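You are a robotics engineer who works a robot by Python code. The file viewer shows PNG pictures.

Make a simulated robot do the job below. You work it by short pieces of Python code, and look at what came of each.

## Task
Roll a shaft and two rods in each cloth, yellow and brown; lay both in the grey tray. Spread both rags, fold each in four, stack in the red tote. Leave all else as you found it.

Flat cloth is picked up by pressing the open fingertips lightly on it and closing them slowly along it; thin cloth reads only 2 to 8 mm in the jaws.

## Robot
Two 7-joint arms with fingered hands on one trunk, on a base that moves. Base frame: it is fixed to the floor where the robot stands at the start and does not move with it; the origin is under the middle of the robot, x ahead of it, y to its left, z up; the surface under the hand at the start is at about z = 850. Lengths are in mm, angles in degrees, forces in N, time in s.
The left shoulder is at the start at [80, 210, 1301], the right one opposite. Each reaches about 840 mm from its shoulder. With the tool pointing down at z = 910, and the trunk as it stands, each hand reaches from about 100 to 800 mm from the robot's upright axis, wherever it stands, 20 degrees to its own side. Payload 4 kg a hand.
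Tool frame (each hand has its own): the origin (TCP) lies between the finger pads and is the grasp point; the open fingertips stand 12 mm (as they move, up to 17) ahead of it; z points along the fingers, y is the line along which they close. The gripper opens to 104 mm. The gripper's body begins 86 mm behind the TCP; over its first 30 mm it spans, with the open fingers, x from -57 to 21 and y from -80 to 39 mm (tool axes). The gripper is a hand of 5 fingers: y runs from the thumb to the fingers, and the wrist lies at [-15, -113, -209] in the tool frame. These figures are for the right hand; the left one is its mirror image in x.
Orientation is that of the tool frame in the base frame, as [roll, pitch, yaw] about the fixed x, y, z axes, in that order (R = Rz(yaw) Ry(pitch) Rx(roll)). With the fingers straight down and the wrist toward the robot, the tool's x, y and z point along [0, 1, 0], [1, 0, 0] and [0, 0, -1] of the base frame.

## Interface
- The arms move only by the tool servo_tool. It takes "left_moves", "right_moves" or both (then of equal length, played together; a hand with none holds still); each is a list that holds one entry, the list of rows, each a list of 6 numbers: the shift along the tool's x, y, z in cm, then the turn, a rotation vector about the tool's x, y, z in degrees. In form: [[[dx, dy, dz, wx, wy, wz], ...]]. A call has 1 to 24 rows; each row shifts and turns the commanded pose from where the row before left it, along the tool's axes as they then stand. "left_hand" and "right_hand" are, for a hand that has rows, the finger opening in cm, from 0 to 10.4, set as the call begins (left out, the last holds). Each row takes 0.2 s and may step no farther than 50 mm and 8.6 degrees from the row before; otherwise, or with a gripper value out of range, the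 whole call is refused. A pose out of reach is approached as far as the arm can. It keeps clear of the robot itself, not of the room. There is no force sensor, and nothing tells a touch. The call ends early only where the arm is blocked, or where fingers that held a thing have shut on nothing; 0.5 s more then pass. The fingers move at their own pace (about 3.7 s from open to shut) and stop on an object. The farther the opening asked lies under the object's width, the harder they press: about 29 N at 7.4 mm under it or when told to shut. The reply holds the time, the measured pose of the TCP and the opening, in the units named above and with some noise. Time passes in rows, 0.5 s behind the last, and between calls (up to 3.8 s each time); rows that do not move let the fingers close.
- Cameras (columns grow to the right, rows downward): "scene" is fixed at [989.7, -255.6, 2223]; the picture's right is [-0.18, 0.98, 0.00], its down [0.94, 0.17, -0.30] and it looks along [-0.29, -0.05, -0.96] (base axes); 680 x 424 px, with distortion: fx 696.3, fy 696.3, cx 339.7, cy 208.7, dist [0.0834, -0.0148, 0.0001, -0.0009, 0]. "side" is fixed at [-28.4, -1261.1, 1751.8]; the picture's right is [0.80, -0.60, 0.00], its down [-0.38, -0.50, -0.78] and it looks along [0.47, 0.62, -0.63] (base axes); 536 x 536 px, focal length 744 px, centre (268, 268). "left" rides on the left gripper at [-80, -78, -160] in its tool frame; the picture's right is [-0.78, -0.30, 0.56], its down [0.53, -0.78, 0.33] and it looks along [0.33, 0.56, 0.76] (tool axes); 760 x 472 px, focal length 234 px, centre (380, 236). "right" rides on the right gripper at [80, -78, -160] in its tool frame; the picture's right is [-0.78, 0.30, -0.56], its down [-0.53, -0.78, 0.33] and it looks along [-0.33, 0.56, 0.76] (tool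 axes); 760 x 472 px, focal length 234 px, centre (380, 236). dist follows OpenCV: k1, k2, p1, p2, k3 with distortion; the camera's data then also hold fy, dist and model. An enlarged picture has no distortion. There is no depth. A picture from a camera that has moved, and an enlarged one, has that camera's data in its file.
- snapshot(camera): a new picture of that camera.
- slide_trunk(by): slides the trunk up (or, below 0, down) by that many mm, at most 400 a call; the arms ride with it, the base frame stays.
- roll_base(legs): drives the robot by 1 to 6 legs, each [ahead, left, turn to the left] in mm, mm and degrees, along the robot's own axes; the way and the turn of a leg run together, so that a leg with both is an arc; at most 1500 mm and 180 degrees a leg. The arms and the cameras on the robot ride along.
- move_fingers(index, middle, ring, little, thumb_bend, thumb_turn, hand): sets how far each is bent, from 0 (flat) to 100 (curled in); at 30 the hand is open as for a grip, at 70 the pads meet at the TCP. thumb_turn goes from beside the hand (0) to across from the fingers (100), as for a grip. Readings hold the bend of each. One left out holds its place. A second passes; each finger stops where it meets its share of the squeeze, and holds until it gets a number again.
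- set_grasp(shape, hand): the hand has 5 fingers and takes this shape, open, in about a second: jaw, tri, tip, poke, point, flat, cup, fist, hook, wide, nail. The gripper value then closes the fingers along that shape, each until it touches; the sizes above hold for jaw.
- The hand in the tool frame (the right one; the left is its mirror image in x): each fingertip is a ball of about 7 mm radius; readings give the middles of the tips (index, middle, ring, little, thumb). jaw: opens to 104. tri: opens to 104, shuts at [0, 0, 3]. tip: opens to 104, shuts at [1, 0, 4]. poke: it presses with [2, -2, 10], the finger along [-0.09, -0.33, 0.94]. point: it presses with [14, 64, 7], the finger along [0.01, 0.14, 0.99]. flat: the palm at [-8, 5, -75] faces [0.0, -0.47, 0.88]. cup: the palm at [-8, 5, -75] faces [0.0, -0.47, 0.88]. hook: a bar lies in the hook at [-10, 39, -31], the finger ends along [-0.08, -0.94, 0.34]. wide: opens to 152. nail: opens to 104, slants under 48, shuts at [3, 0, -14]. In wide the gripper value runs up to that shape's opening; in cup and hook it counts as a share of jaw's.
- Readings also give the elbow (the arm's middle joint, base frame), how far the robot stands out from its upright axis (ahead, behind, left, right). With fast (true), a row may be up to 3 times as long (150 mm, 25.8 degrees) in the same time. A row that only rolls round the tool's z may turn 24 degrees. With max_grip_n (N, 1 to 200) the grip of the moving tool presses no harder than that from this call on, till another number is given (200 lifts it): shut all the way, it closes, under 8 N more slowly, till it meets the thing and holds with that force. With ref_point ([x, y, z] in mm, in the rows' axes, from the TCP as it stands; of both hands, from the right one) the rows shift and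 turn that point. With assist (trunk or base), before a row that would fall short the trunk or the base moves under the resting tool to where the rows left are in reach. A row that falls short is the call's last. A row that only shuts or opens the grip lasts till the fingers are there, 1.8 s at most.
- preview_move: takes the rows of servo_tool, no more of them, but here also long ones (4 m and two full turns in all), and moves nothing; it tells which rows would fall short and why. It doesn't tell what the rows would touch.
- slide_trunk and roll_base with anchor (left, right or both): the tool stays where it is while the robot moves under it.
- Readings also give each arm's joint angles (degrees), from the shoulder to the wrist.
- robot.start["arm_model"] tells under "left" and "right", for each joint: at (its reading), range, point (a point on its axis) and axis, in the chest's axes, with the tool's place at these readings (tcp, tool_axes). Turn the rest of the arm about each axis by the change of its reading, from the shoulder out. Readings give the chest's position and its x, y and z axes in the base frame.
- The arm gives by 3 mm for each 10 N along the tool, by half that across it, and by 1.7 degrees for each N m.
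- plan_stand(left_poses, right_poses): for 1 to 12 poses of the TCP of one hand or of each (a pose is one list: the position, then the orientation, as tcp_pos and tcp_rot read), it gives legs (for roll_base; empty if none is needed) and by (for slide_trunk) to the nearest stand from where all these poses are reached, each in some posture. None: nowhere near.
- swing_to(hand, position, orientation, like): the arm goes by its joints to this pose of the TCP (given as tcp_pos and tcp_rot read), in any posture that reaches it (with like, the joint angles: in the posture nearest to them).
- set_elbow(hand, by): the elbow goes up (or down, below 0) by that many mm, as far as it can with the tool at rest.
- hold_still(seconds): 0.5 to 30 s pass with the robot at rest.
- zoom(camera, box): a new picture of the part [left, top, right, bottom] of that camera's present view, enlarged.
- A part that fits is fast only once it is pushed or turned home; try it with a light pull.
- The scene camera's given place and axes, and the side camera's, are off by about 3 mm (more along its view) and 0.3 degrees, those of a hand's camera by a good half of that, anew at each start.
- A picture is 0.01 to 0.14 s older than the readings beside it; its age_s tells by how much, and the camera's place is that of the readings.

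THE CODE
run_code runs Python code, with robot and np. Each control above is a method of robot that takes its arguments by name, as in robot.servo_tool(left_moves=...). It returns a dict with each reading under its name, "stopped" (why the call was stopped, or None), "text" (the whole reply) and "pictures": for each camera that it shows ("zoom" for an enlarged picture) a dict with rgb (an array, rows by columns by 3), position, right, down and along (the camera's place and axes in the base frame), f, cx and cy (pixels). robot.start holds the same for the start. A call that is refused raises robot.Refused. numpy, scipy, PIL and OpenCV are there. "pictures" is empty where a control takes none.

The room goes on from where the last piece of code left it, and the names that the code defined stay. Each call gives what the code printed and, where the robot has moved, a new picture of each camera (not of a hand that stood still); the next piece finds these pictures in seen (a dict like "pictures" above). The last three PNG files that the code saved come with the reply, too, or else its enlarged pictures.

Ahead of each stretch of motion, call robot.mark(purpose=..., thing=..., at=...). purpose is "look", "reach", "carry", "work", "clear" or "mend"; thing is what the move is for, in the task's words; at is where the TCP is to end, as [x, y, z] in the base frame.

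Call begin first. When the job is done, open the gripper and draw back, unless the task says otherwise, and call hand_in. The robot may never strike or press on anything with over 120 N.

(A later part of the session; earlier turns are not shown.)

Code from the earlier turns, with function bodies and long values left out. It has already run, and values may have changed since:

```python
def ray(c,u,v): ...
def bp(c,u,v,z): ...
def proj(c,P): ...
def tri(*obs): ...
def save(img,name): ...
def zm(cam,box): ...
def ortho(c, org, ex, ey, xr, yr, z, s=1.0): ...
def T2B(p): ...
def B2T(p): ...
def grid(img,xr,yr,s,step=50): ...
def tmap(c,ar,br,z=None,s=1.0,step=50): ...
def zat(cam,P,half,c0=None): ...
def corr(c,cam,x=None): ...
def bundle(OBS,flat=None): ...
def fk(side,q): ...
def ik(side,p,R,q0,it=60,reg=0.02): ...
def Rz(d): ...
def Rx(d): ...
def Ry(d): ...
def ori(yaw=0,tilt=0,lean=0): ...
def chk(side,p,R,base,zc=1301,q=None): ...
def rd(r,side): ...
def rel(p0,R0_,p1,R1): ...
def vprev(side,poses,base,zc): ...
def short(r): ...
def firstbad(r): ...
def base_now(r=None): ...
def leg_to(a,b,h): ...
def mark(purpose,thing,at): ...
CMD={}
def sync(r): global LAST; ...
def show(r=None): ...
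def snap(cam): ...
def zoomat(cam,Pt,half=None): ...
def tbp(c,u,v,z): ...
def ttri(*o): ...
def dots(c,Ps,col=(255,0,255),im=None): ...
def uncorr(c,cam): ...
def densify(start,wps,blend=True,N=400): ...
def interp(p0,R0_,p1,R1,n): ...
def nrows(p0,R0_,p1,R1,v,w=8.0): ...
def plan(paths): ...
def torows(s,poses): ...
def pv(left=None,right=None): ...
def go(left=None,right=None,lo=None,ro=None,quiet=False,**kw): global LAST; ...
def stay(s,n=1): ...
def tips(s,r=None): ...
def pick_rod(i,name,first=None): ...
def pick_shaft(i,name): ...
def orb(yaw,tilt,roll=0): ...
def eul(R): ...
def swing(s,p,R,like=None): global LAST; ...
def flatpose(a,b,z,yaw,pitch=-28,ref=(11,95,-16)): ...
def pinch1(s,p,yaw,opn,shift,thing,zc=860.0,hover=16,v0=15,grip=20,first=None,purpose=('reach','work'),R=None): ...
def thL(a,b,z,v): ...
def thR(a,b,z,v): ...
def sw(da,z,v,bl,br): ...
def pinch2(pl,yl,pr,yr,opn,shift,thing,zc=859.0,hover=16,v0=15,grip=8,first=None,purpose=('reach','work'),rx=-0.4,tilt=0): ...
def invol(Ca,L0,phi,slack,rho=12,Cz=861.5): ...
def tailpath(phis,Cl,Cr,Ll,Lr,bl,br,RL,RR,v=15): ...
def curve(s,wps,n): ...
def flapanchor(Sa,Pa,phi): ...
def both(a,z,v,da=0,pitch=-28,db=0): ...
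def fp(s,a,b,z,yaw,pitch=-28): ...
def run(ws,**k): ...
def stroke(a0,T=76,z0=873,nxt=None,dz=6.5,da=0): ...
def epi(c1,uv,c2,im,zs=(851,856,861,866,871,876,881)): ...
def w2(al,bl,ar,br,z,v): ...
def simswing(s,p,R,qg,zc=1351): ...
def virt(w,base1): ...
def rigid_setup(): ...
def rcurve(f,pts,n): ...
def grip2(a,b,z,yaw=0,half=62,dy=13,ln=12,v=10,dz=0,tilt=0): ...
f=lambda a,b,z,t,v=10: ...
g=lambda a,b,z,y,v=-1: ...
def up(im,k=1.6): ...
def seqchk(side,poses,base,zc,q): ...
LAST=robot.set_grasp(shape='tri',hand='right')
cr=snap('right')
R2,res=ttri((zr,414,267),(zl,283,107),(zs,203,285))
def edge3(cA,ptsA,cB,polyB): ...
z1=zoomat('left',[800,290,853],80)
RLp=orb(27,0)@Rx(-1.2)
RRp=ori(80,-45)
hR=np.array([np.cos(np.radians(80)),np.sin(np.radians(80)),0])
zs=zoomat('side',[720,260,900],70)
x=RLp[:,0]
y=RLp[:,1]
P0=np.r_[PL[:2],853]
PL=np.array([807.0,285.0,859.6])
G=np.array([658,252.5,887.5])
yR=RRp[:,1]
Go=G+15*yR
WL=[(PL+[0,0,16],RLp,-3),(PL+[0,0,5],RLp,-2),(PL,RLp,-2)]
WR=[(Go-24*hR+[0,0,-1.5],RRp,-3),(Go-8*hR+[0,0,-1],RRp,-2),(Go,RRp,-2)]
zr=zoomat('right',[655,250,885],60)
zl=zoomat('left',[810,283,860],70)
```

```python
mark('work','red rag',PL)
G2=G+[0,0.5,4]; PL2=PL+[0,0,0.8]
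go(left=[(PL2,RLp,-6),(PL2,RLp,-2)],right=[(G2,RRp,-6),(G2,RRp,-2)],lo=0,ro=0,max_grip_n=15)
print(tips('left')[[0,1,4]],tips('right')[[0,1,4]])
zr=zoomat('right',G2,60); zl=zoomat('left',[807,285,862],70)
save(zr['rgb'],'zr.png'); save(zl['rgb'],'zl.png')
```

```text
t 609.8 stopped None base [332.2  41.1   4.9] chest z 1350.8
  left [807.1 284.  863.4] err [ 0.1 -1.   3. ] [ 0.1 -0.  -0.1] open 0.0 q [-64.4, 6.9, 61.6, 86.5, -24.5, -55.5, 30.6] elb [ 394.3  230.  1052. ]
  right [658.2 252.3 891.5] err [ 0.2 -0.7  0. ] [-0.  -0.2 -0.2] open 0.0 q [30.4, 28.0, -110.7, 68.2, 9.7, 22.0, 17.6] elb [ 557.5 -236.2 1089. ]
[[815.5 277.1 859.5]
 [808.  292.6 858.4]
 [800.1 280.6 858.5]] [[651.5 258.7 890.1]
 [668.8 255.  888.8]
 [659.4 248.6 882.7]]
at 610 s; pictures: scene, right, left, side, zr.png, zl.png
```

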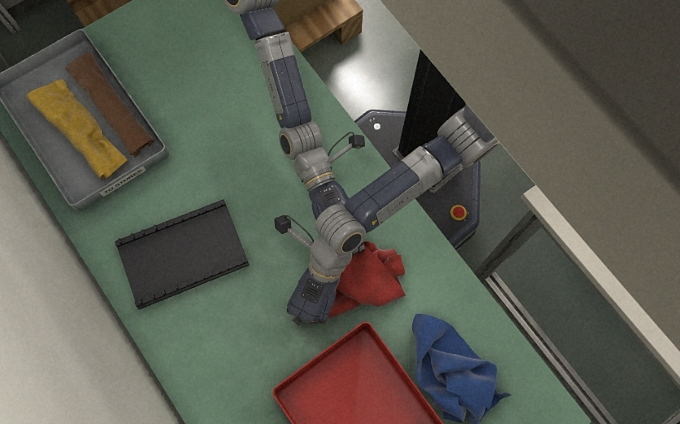

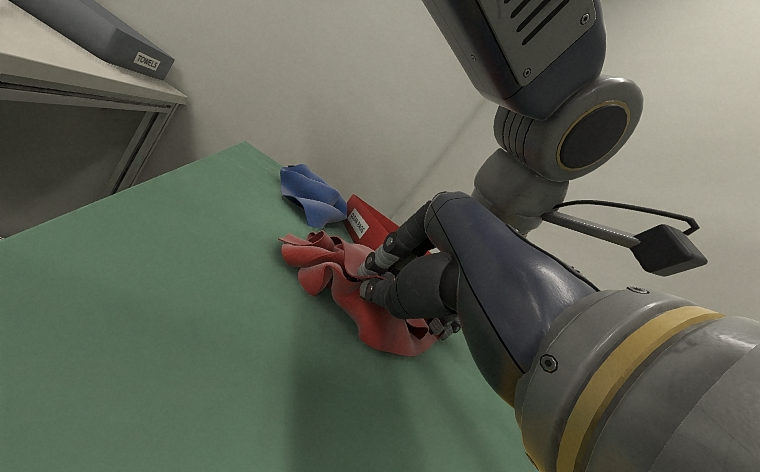

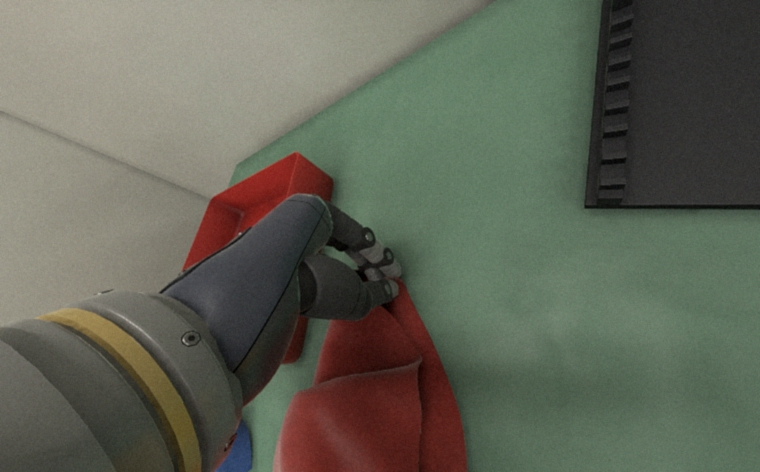

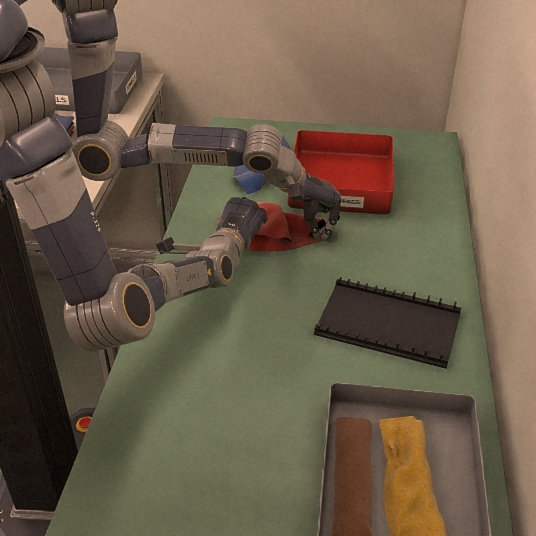

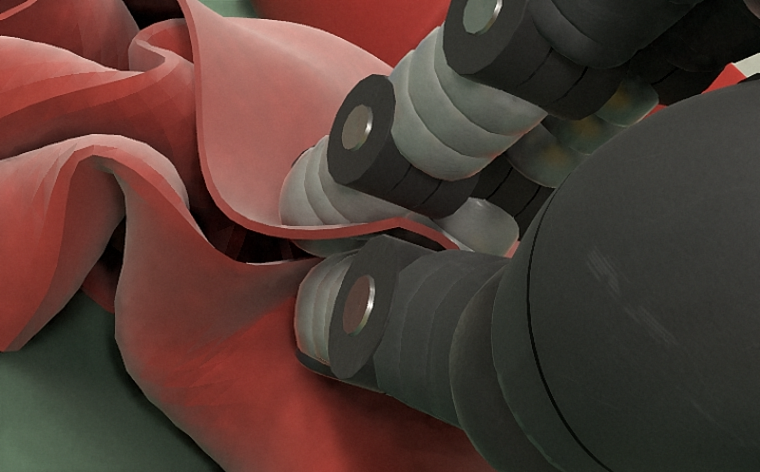

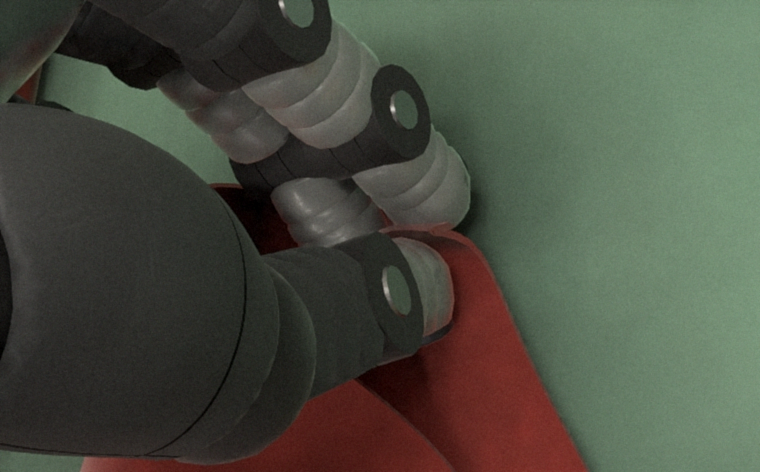

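```python
mark('work','red rag',[800,283,960])
WL=[(PL2+[-1,0,14],RLp,-3),([802,283,950],ori(24,-8),-6)]
WR=[(G2+[0,-2,12],RRp,-3),([635,228,965],ori(74,-45),-6)]
assert pv(WL,WR)
go(left=WL,right=WR)
print(tips('left')[[0,1,4]],tips('right')[[0,1,4]])
zr=zoomat('right',CMD['right'][0],70); zl=zoomat('left',CMD['left'][0],70); zs=zoomat('side',[720,260,920],70)
save(zr['rgb'],'zr.png'); save(zl['rgb'],'zl.png'); save(zs['rgb'],'zs.png')
```

```text
preview: every row is in reach
t 612.4 stopped None base [332.2  41.1   4.9] chest z 1350.8
  left [801.4 282.2 950.4] err [-0.6 -0.8  0.4] [ 0.1  0.1 -0.1] open 0.0 q [-66.8, 1.5, 57.7, 103.2, -22.8, -64.2, 29.9] elb [ 379.8  256.4 1051. ]
  right [634.8 228.  965.9] err [-0.2  0.   0.9] [-0.1 -0.1  0.1] open 0.0 q [58.6, 26.0, -128.5, 92.4, 9.1, 5.6, 11.2] elb [ 505.3 -280.  1087. ]
[[809.8 275.1 947. ]
 [803.3 289.3 945.7]
 [795.5 278.3 945.6]] [[628.7 235.1 964.5]
 [645.6 229.6 963.2]
 [635.6 224.2 957.1]]
at 613 s; pictures: scene, right, left, side, zr.png, zl.png, zs.png
```

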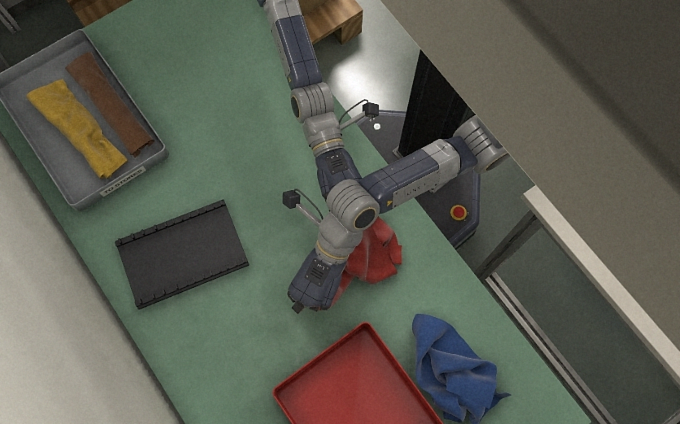

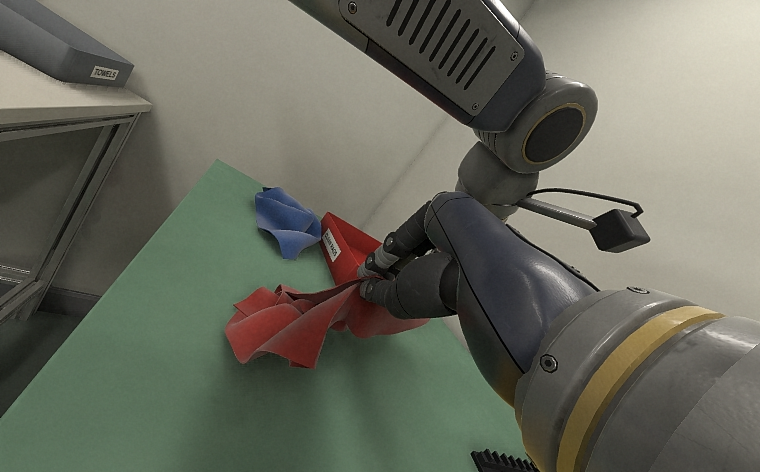

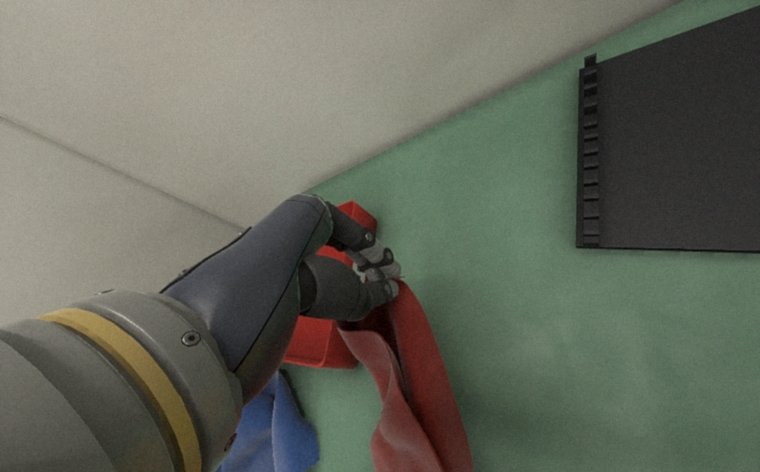

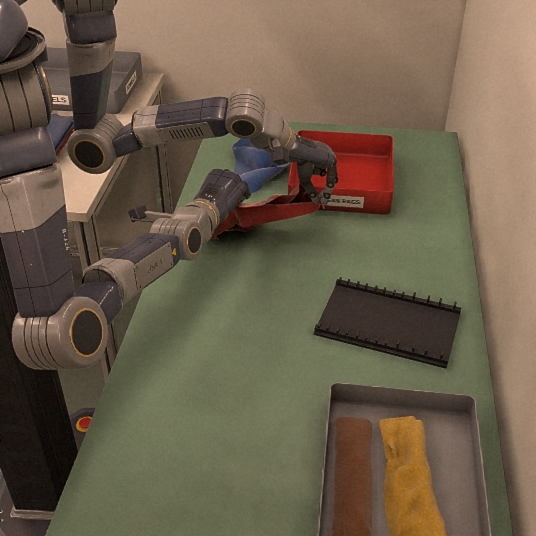

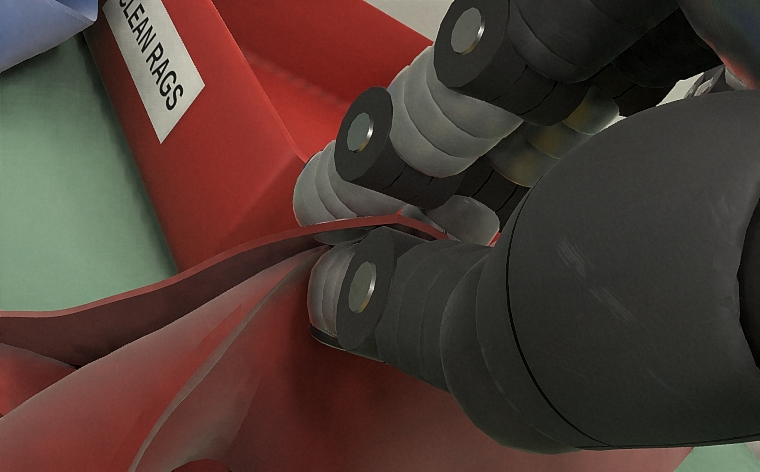

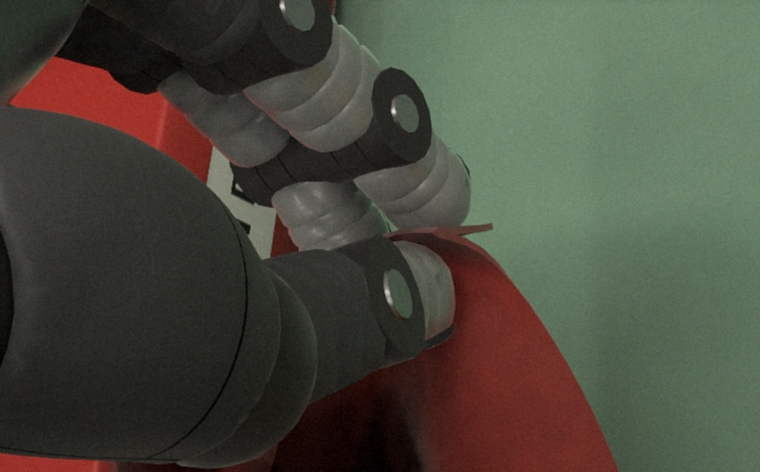

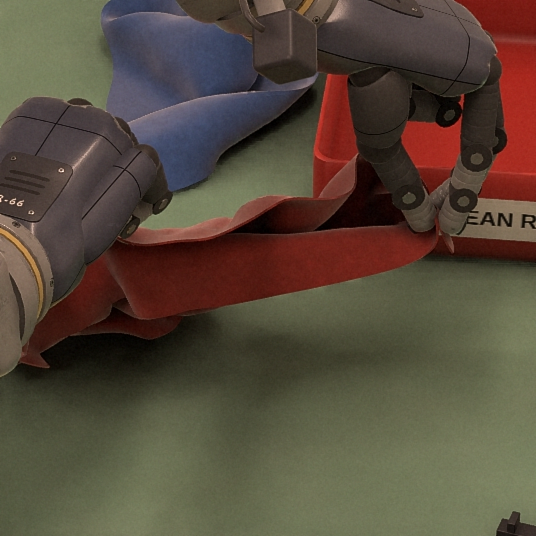

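```python
zr=zoomat('right',[630,270,935],130); zl=zoomat('left',[690,260,930],150); zc=zoomat('scene',[650,290,930],60)
save(zr['rgb'],'zr.png'); save(zl['rgb'],'zl.png'); save(zc['rgb'],'zc.png'); print(LAST['right_fingertips'],LAST['left_fingertips'])
```

```text
[[7.8, 2.6, 4.6], [-9.9, 1.2, 5.1], [-25.0, -3.4, -65.9], [-36.9, -3.6, -69.6], [-1.8, -8.7, 3.8]] [[-9.9, 4.3, 4.0], [5.7, 3.9, 5.3], [25.3, -4.2, -65.3], [36.6, -6.8, -70.4], [-1.2, -7.6, 3.8]]
at 613 s; pictures: zr.png, zl.png, zc.png
```

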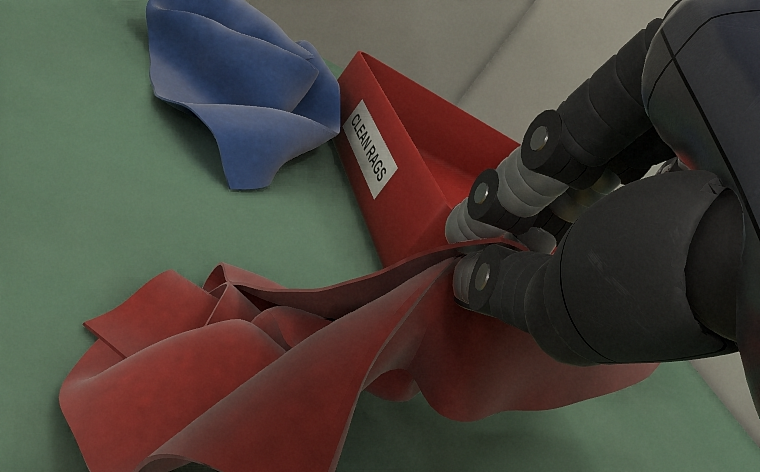

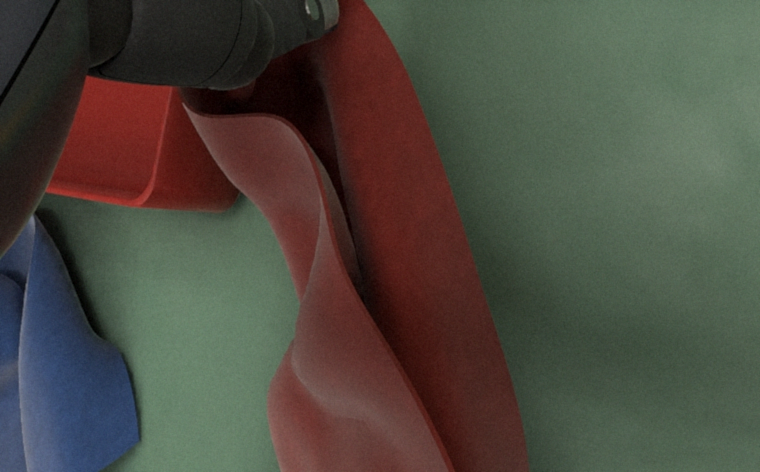

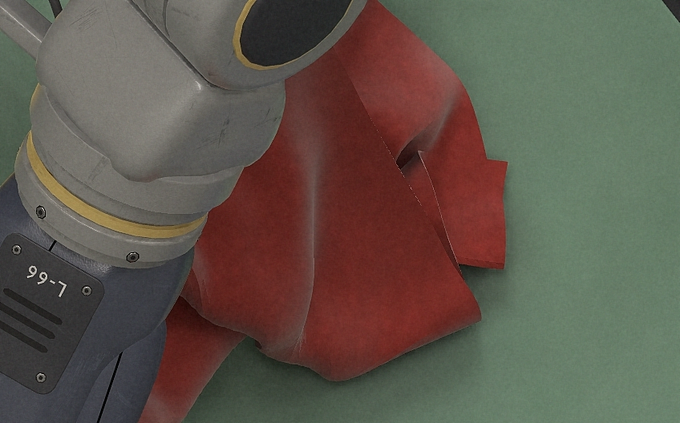

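```python
p=np.array([622,195,980.])
mark('mend','red rag',p)
WR=[(CMD['right'][0]+[-1,-2,1],CMD['right'][1],-2),(p,ori(66,-45),-9)]
assert pv(right=WR)
go(right=WR,max_grip_n=3)
print(LAST['right_fingertips'],LAST['left_fingertips'])
zr=zoomat('right',CMD['right'][0],110); zl=zoomat('left',CMD['left'][0],70); zs=zoomat('side',[720,260,920],70)
save(zr['rgb'],'zr.png'); save(zl['rgb'],'zl.png'); save(zs['rgb'],'zs.png')
```

```text
preview: every row is in reach
t 617.0 stopped None base [332.2  41.1   4.9] chest z 1351.6
  left [801.6 282.6 950.3] err [-0.4 -0.4  0.3] [ 0.1  0.1 -0.1] open 0.0 q [-66.8, 1.4, 57.7, 103.1, -22.7, -64.0, 30.1] elb [ 379.1  257.1 1052. ]
  right [621.7 194.9 980.3] err [-0.3 -0.1  0.3] [-0.1  0.2  0.1] open 0.0 q [47.7, 40.7, -139.8, 101.3, 98.2, 30.4, -64.4] elb [ 576.3 -305.8 1134. ]
[[9.0, 0.9, 4.0], [-8.8, 2.3, 4.0], [-24.9, -6.3, -61.5], [-35.3, -7.1, -67.1], [-0.3, -9.6, 4.2]] [[-9.9, 4.3, 4.0], [5.7, 3.9, 5.3], [25.3, -4.2, -65.3], [36.6, -6.8, -70.4], [-1.2, -7.6, 3.8]]
at 618 s; pictures: scene, right, side, zr.png, zl.png, zs.png
```

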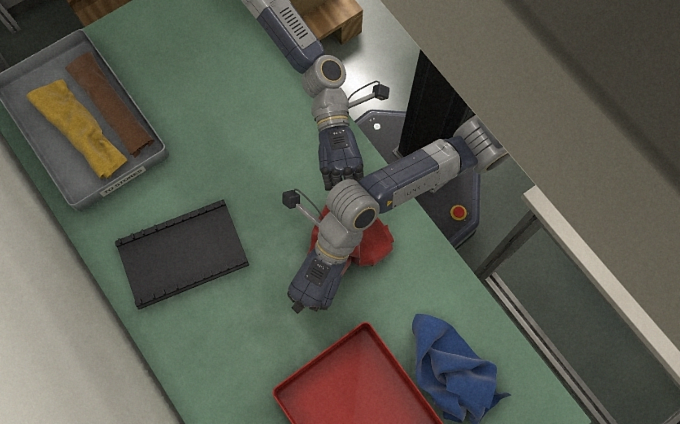

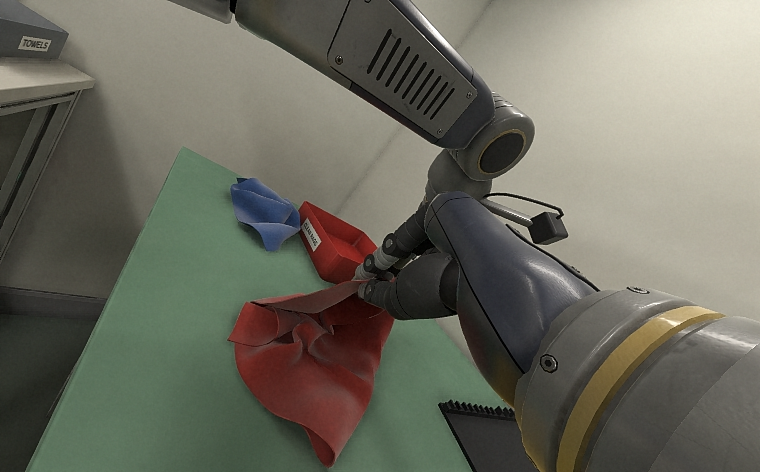

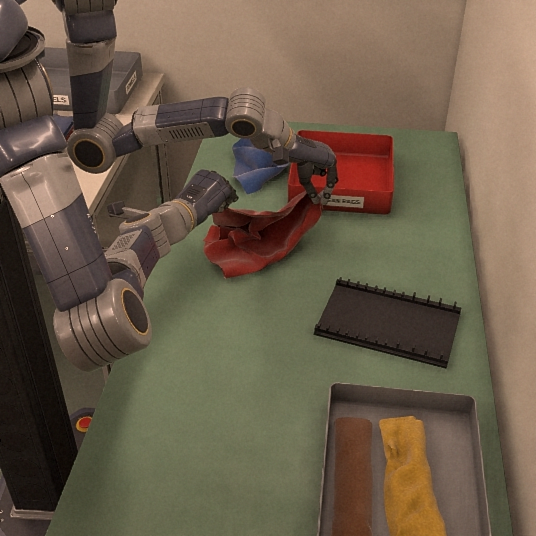

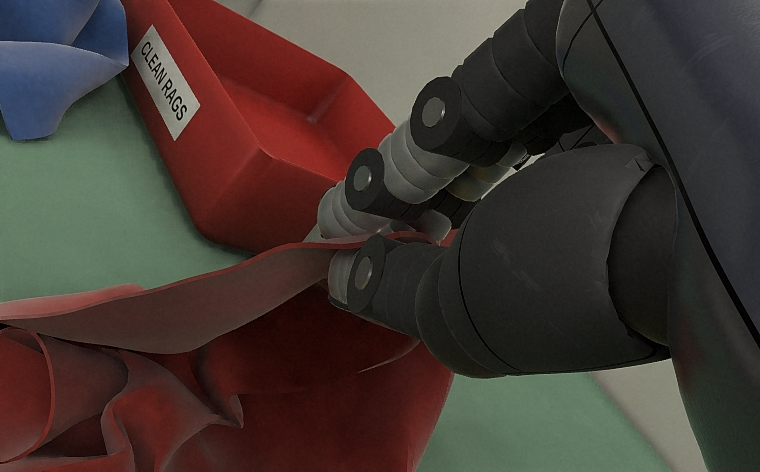

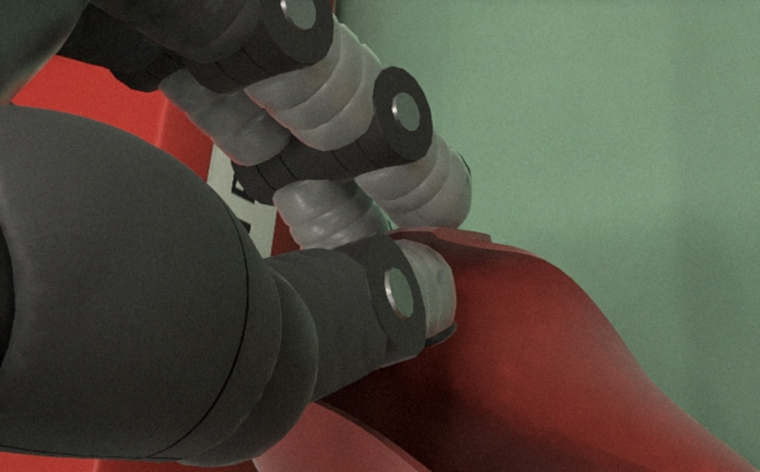

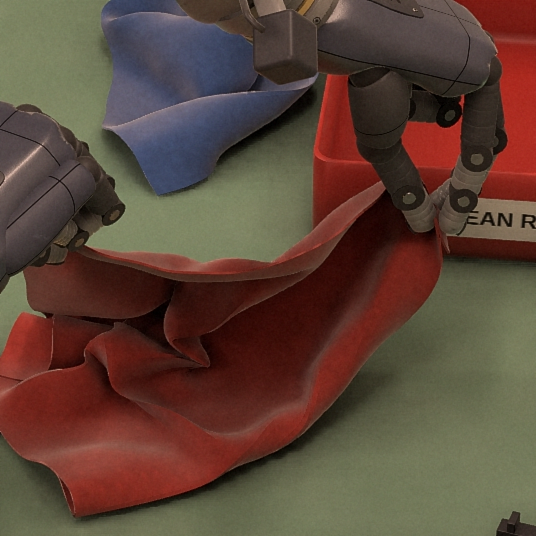

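```python
qL=LAST['left_joint angles']; qR=LAST['right_joint angles']
print([ (j['range']) for j in robot.start['arm_model']['left']['joints']] if 'joints' in robot.start['arm_model']['left'] else robot.start['arm_model']['left'])
def seqe(side,poses,base,zc,q):
    o=[]
    for p,R in poses:
        q,e,P=chk(side,p,R,base,zc,np.array(q,float)); print('   ',side,np.round(p),q.round().astype(int).tolist(),'e%d'%round(e),'elb',P[3].round(),'wr',P[5].round())
    return q
b0=base_now()
qL1=seqe('left',[([815,300,1060],ori(30,-15)),([830,310,1170],ori(35,-25))],b0,1351,qL)
qR1=seqe('right',[([605,240,1070],ori(70,-45)),([595,270,1170],ori(75,-45))],b0,1351,qR)
for b1 in [(245,50,5),(245,50,20)]:
    print(b1)
    seqe('left',[([770,345,1150],ori(40,-25)),([775,200,1000],ori(50,-25)),([775,65,875],ori(60,-25))],b1,1351,qL1)
    seqe('right',[([525,345,1150],ori(80,-45)),([522,200,1000],ori(70,-45)),([522,65,880],ori(60,-45))],b1,1351,qR1)
```

```text
{'at': [-37.79, 21.11, -4.43, 107.55, -22.66, -98.89, 32.77], 'range': [[-107.0, 107.0], [-66.0, 124.0], [-147.0, 147.0], [2.0, 147.0], [-164.0, 164.0], [-115.0, 115.0], [-172.0, 172.0]], 'point': [[77.8, 211.5, 70.0], [78.0, 211.4, 0.0], [103.7, 191.4, -83.9], [150.0, 157.5, -286.9], [195.0, 114.2, -211.3], [311.1, 5.2, -83.8], [353.4, 5.2, -139.6]], 'axis': [[-0.0016, 0.0011, 1.0], [-0.6128, -0.7902, -0.0001], [-0.286, 0.2217, 0.9322], [-0.6679, -0.7437, -0.0281], [-0.5689, 0.5345, -0.625], [-0.4314, -0.841, -0.3265], [-0.6039, 0.0003, 0.7971]], 'slides': [False, False, False, False, False, False, False], 'tcp': [425.1, -9.9, -292.7], 'tool_axes': [[0.0, 1.0, -0.0004], [1.0, 0.0, 0.0026], [0.0026, -0.0004, -1.0]]}
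    left [ 815  300 1060] [-60, 17, 57, 113, -34, -72, 18] e0 elb [ 423.  185. 1061.] wr [ 666.  231. 1233.]
    left [ 830  310 1170] [-57, 34, 52, 117, -49, -72, 10] e0 elb [ 476.  126. 1094.] wr [ 665.  213. 1312.]
    right [ 605  240 1070] [27, 48, -123, 112, 133, 36, -89] e0 elb [ 635. -264. 1161.] wr [ 541.   20. 1138.]
    right [ 595  270 1170] [6, 83, -116, 120, 155, 49, -73] e0 elb [ 726. -182. 1326.] wr [ 550.   46. 1238.]
(245, 50, 5)
    left [ 770  345 1150] [-53, 36, 54, 109, -52, -66, 15] e0 elb [ 404.  133. 1101.] wr [ 614.  234. 1292.]
    left [ 775  200 1000] [-69, 31, 50, 77, -80, -72, 71] e0 elb [ 354.  134. 1086.] wr [ 641.   63. 1142.]
    left [775  65 875] [-47, 60, 36, 3, -96, -86, 130] e78 elb [ 483.   90. 1187.] wr [ 700.  -78. 1062.]
    right [ 525  345 1150] [-4, 85, -116, 104, 150, 38, -61] e0 elb [ 640. -122. 1335.] wr [ 500.  118. 1218.]
    right [ 522  200 1000] [42, 47, -138, 105, 102, 32, -63] e0 elb [ 517. -300. 1159.] wr [ 458.  -20. 1068.]
    right [522  65 880] [99, 46, -146, 92, 28, 35, -11] e197 elb [ 316. -376. 1154.] wr [ 495. -193.  998.]
(245, 50, 20)
    left [ 770  345 1150] [-58, 41, 45, 95, -55, -64, 21] e0 elb [ 385.  148. 1117.] wr [ 614.  234. 1292.]
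    left [ 775  200 1000] [-69, 38, 38, 62, -81, -70, 75] e0 elb [ 351.  137. 1106.] wr [ 641.   63. 1142.]
    left [775  65 875] [-54, 70, 29, 3, -94, -84, 137] e225 elb [ 471.  113. 1234.] wr [ 723.  -35. 1164.]
    right [ 525  345 1150] [13, 80, -116, 114, 153, 47, -72] e0 elb [ 686. -101. 1307.] wr [ 500.  118. 1218.]
    right [ 522  200 1000] [58, 51, -146, 111, 100, 44, -63] e53 elb [ 574. -278. 1175.] wr [ 478.   -9. 1080.]
    right [522  65 880] [106, 56, -146, 100, 39, 46, -26] e275 elb [ 397. -377. 1196.] wr [ 546. -169. 1038.]
at 618 s; pictures: none, as the robot has not moved
```

```python
def pv2(left=None,right=None):
    paths={s:w for s,w in(('left',left),('right',right)) if w}
    r=robot.preview_move(**{s+'_moves':[torows(s,[(w[0],w[1]) for w in ws])] for s,ws in paths.items()})
    t=r['text'].split('\n'); t=[l for l in t if 'fingertips at' not in l]; print('preview:',' '.join(t)[:600]); return r
lift=[(([825,300,1060.]),ori(30,-15),([612,255,1075.]),ori(66,-45)),(([845,325,1165.]),ori(35,-25),([610,310,1165.]),ori(66,-45))]
for b1,yl,yr,tr in [((247,10,0),40,45,-25),((230,0,0),40,45,-30),((230,-30,0),45,50,-35),((230,0,-10),40,45,-35)]:
    L=[(np.array(w[0]),w[1],0) for w in lift]; R_=[(np.array(w[2]),w[3],0) for w in lift]
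    for w in [((np.array([768,290,1140.]),ori(33,-25),0),(np.array([525,290,1140.]),ori(62,-42),0)),
              ((np.array([770,160,1000.]),ori((33+yl)/2,-20),0),(np.array([522,160,1000.]),ori((62+yr)/2,(tr-42)/2),0)),
              ((np.array([772,30,872.]),ori(yl,-15),0),(np.array([522,30,875.]),ori(yr,tr),0))]:
        v=virt(w,b1); L.append(v[0]); R_.append(v[1])
    print(b1,yl,yr,tr); r=pv2(L,R_)
print(r.keys())
```

```text
(247, 10, 0) 40 45 -25
preview: right hand would fall short: row 5 (row 5: joint 3 at its end (1 is at the shoulder); short by 83.0 mm and 6.0 degrees; another posture of the arm reaches the last pose; with assist the robot looks for a place from which the rows are in reach)
(230, 0, 0) 40 45 -30
preview: right hand would fall short: row 5 (row 5: joint 3 at its end (1 is at the shoulder); short by 74.0 mm and 5.0 degrees; another posture of the arm reaches the last pose; with assist the robot looks for a place from which the rows are in reach)
(230, -30, 0) 45 50 -35
preview: right hand would fall short: row 5 (row 5: joint 3 at its end (1 is at the shoulder); short by 51.0 mm and 2.0 degrees; another posture of the arm reaches the last pose; with assist the robot looks for a place from which the rows are in reach)
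(230, 0, -10) 40 45 -35
preview: right hand would fall short: row 3, 5 (row 3: joint 5 at its end (1 is at the shoulder); short by 39.0 mm and 4.0 degrees; another posture of the arm reaches the last pose; with assist the robot looks for a place from which the rows are in reach)
dict_keys(['stopped', 'text', 'right hand would fall short', 'left fingertips at the last pose, as now bent (base frame)', 'right fingertips at the last pose, as now bent (base frame)', 'pictures'])
at 619 s; pictures: scene, side
```

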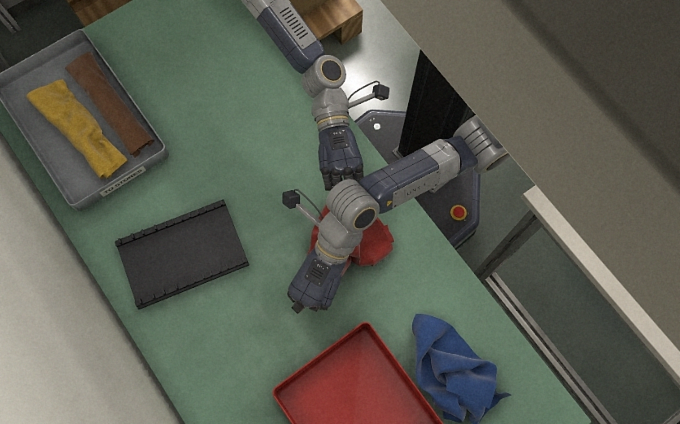

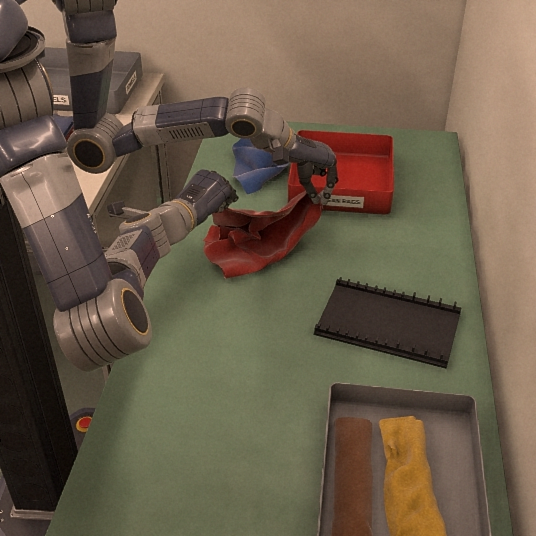

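```python
def trial(b1,yl,yr,tr,lift,mid=(62,-20),bs=290,be=30):
    L=[(np.array(w[0],float),w[1],0) for w in lift]; R_=[(np.array(w[2],float),w[3],0) for w in lift]
    for w in [((np.array([768,bs,1140.]),ori(33,-25),0),(np.array([525,bs,1140.]),ori(*mid),0)),
              ((np.array([770,(bs+be)/2,1000.]),ori((33+yl)/2,-20),0),(np.array([522,(bs+be)/2,1000.]),ori((mid[0]+yr)/2,(tr+mid[1])/2),0)),
              ((np.array([772,be,872.]),ori(yl,-15),0),(np.array([522,be,875.]),ori(yr,tr),0))]:
        v=virt(w,b1); L.append(v[0]); R_.append(v[1])
    print(b1,yl,yr,tr); r=pv2(L,R_)
liftA=[([825,300,1060.],ori(30,-15),[612,255,1075.],ori(70,-30)),([845,325,1165.],ori(35,-25),[610,310,1165.],ori(72,-25))]
liftB=[([810,290,990.],ori(26,-10),[630,235,1000.],ori(80,-38)),([825,300,1060.],ori(30,-15),[612,265,1075.],ori(82,-25)),([845,325,1165.],ori(35,-25),[610,310,1165.],ori(80,-25))]
trial((230,-10,0),40,45,-15,liftA,(68,-25))
trial((230,-10,0),40,45,-15,liftB,(76,-25))
trial((215,-30,0),40,45,-25,liftB,(76,-25))
```

```text
(230, -10, 0) 40 45 -15
preview: left hand would fall short: row 3, 4, 5 (row 3: the arm would meet the other arm; short by 22.0 mm and 1.0 degrees; another posture of the arm reaches the last pose; with assist the robot looks for a place from which the rows are in reach) right hand would fall short: row 1, 2, 3, 4, 5 (row 1: joint 5 at its end (1 is at the shoulder); short by 6.0 mm and 1.0 degrees; another posture of the arm reaches the last pose; with assist the robot looks for a place from which the rows are in reach)
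(230, -10, 0) 40 45 -15
preview: left hand would fall short: row 4 (row 4: the arm would meet the other arm; short by 54.0 mm and 2.0 degrees; another posture of the arm reaches the last pose; with assist the robot looks for a place from which the rows are in reach) right hand would fall short: row 3, 4, 5, 6 (row 3: the arm would meet the other arm; short by 85.0 mm and 1.0 degrees; another posture of the arm reaches the last pose; with assist the robot looks for a place from which the rows are in reach)
(215, -30, 0) 40 45 -25
preview: left hand would fall short: row 4 (row 4: the arm would meet the other arm; short by 74.0 mm and 2.0 degrees; another posture of the arm reaches the last pose; with assist the robot looks for a place from which the rows are in reach) right hand would fall short: row 3, 4, 5, 6 (row 3: the arm would meet the other arm; short by 85.0 mm and 1.0 degrees; another posture of the arm reaches the last pose; with assist the robot looks for a place from which the rows are in reach)
at 619 s; pictures: scene, side
```

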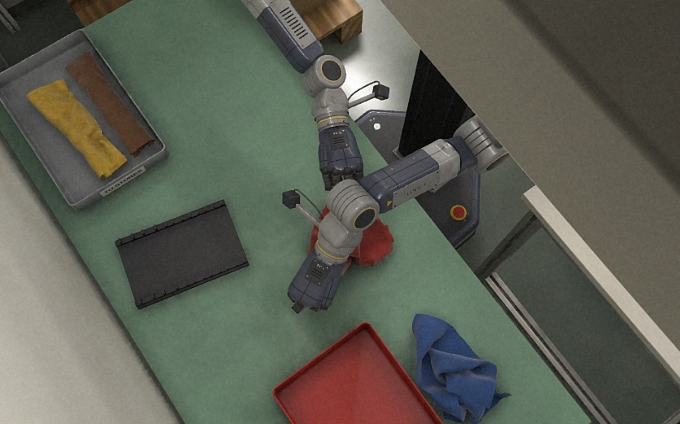

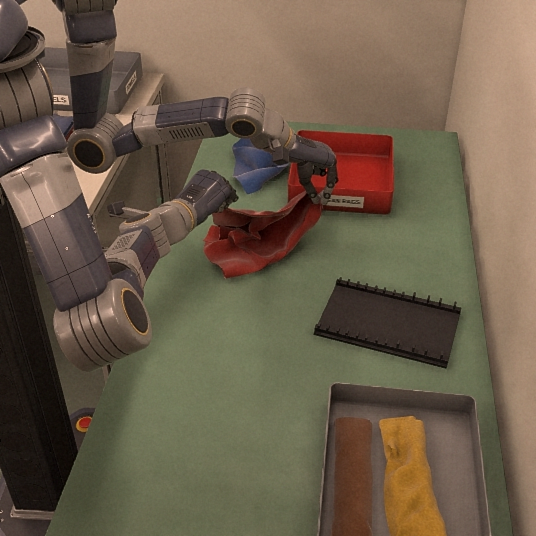

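```python
def W(p,R): return (np.array(p,float),R,0)
def trial2(b1,yr0,tr0,yr,tr,yl=25,a0=795,bl=315,br=70,mid=None):
    da=base_now()[0]-b1[0]
    L=[W([810,295,1050],ori(24,-15)),W([a0+da,bl,1170],ori(22,-25))]
    R_=[W([670,120,1065],ori(*(mid or ((66+yr0)/2,(tr0-45)/2)))),W([a0+da,br,1170],ori(yr0,tr0))]
    for w in [(W([660,bl,1000],ori(yl,-12)),W([660,br,1000],ori((yr0+yr)/2,(tr0+tr)/2))),(W([525,bl,875],ori(yl,0)),W([525,br,875],ori(yr,tr)))]:
        v=virt(w,b1); L.append(v[0]); R_.append(v[1])
    print(b1,yr0,tr0,yr,tr); return pv2(L,R_)
trial2((332,41,4.9),95,-35,95,-10)
trial2((260,41,4.9),95,-35,95,-10)
trial2((260,41,4.9),90,-40,90,-25)
trial2((260,41,4.9),100,-25,105,0);
```

```text
(332, 41, 4.9) 95 -35 95 -10
preview: every row is in reach
(260, 41, 4.9) 95 -35 95 -10
preview: every row is in reach
(260, 41, 4.9) 90 -40 90 -25
preview: every row is in reach
(260, 41, 4.9) 100 -25 105 0
preview: every row is in reach
at 619 s; pictures: scene, side
```

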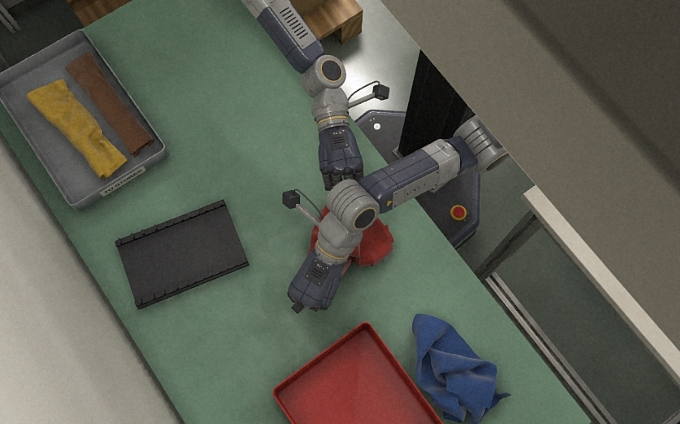

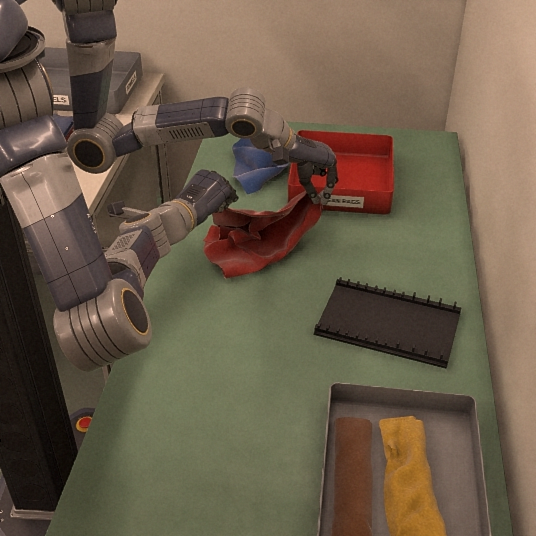

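```python
WL=curve('left',[([808,292,1060],ori(24,-15),0),([790,315,1172],ori(22,-25),0)],18)
WR=curve('right',[([650,110,1090],ori(80,-40),0),([790,82,1172],ori(95,-35),0)],18)
print([round(np.linalg.norm(l[0]-r[0])) for l,r in zip(WL,WR)])
assert pv(WL,WR)
mark('work','red rag',WL[-1][0])
go(left=WL,right=WR,max_grip_n=10)
zs=zoomat('side',[790,200,1030],130); save(zs['rgb'],'zs.png')
zr=zoomat('right',CMD['right'][0],110); zl=zoomat('left',CMD['left'][0],110)
save(zr['rgb'],'zr.png'); save(zl['rgb'],'zl.png')
```

```text
[204, 206, 209, 213, 217, 221, 225, 227, 227, 226, 224, 222, 222, 223, 225, 227, 230, 233]
preview: every row is in reach
t 623.2 stopped None base [332.2  41.1   4.9] chest z 1350.8
  left [ 790.3  311.9 1172.9] err [ 0.3 -3.1  0.9] [-0.1  0.2 -0.1] open 0.0 q [-55.6, 23.9, 54.5, 131.1, -26.9, -79.3, -3.4] elb [ 453.5  166.2 1072. ]
  right [ 789.7   83.  1172.6] err [-0.3  1.   0.6] [0.3 0.  0.4] open 0.0 q [46.0, 66.4, -80.9, 89.9, 128.0, -55.9, -66.6] elb [ 626.6 -350.3 1228. ]
at 624 s; pictures: scene, right, left, side, zs.png, zr.png, zl.png
```

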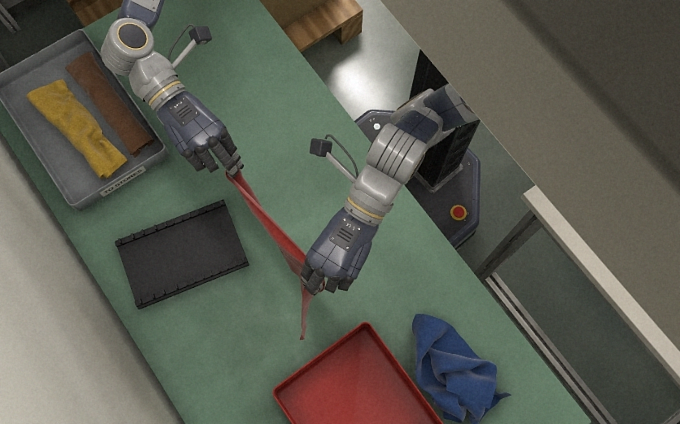

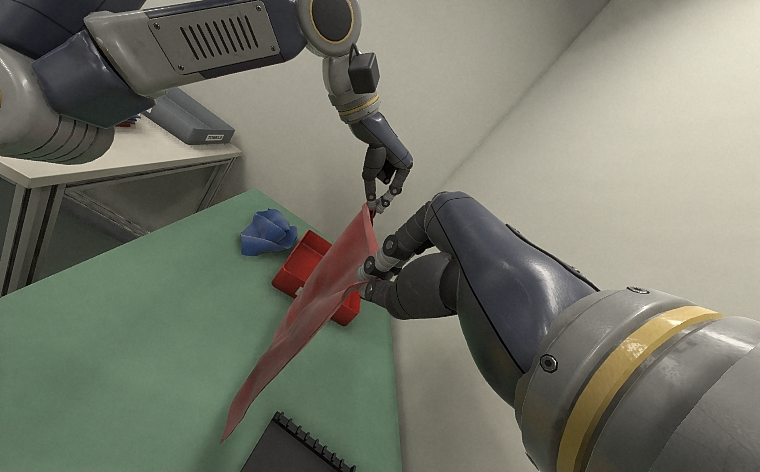

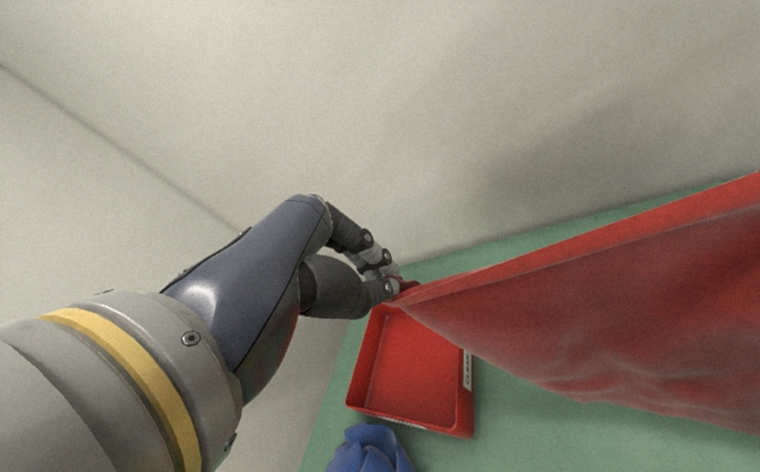

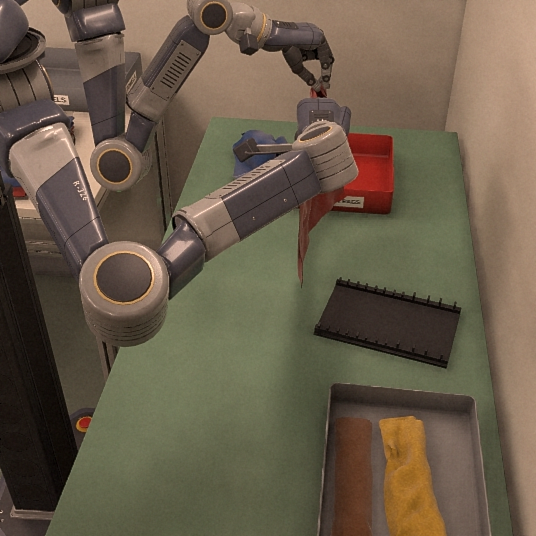

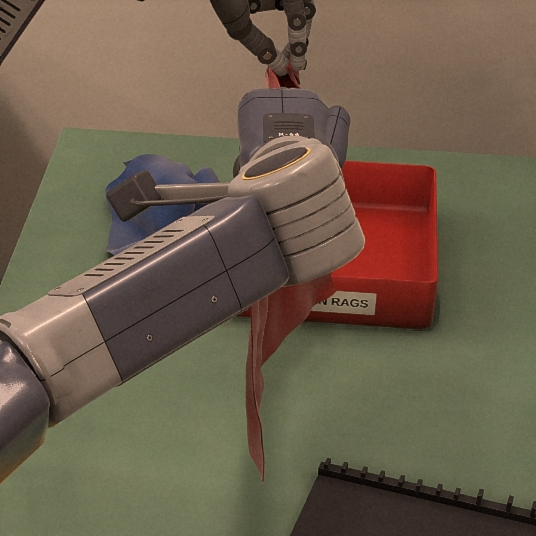

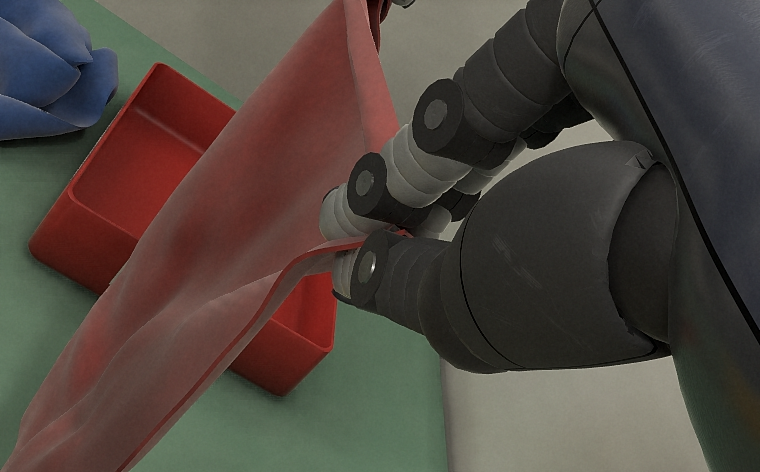

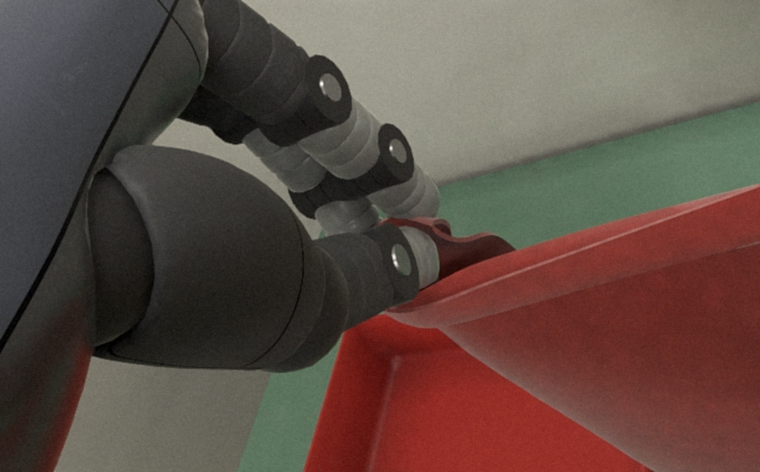

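```python
sc=snap('scene'); sd=snap('side'); cl=snap('left'); cr=snap('right')
print('right-bottom',ttri((cr,221,443),(zs,263,480)))
print('left-bottom ray',[tbp(sc,303,339,z).round() for z in (870,900,930)])
zc=zoomat('scene',[790,200,1100],110); save(zc['rgb'],'zc.png')
zr=zoomat('right',[800,220,1030],200); save(zr['rgb'],'zr.png')
zl=zoomat('left',[790,200,1050],230); save(zl['rgb'],'zl.png')
```

```text
right-bottom (array([794.7,  82.1, 885.9]), array([6.9, 6.9]))
left-bottom ray [array([846., 337., 870.]), array([847., 341., 900.]), array([848., 345., 930.])]
at 626 s; pictures: zc.png, zr.png, zl.png
```

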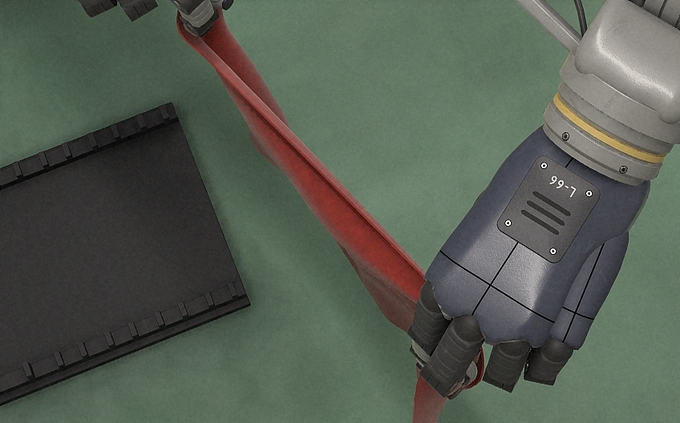

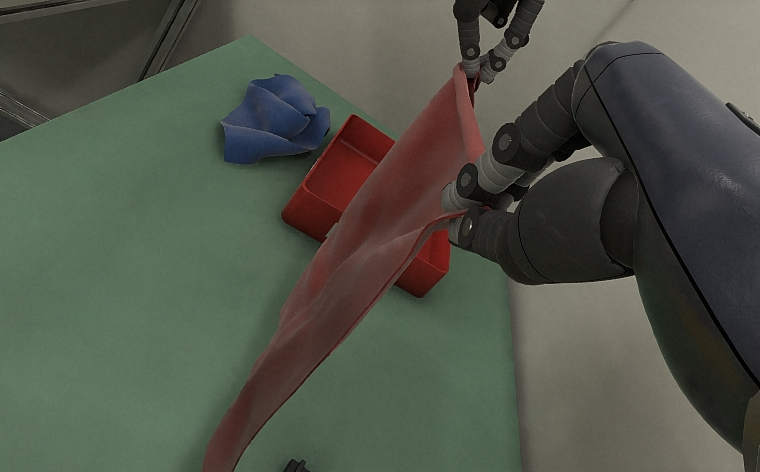

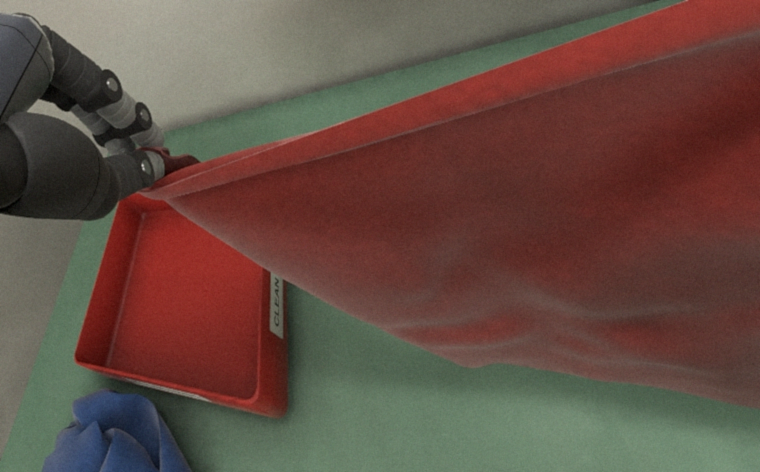

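```python
def laypath(yl,yr,tr,aend=538,zend=897,bl=318,br=100):
    P=[(806,1166,.05),(803,1150,.12),(765,1124,.25),(700,1062,.45),(620,978,.75),(aend,zend,1)]
    L=curve('left',[([a,bl,z],ori(22+(yl-22)*f,-25*(1-f)),0) for a,z,f in P],24)
    R_=curve('right',[([a,82+(br-82)*min(1,f*4),z],ori(95+(yr-95)*min(1,f*1.3),-35+(tr+35)*f),0) for a,z,f in P],24)
    return L,R_
for a in [(40,130,0),(35,120,-5),(30,110,-5)]:
    print(a); pv2(*laypath(*a))
```

```text
(40, 130, 0)
preview: every row is in reach
(35, 120, -5)
preview: every row is in reach
(30, 110, -5)
preview: every row is in reach
at 626 s; pictures: scene, side
```

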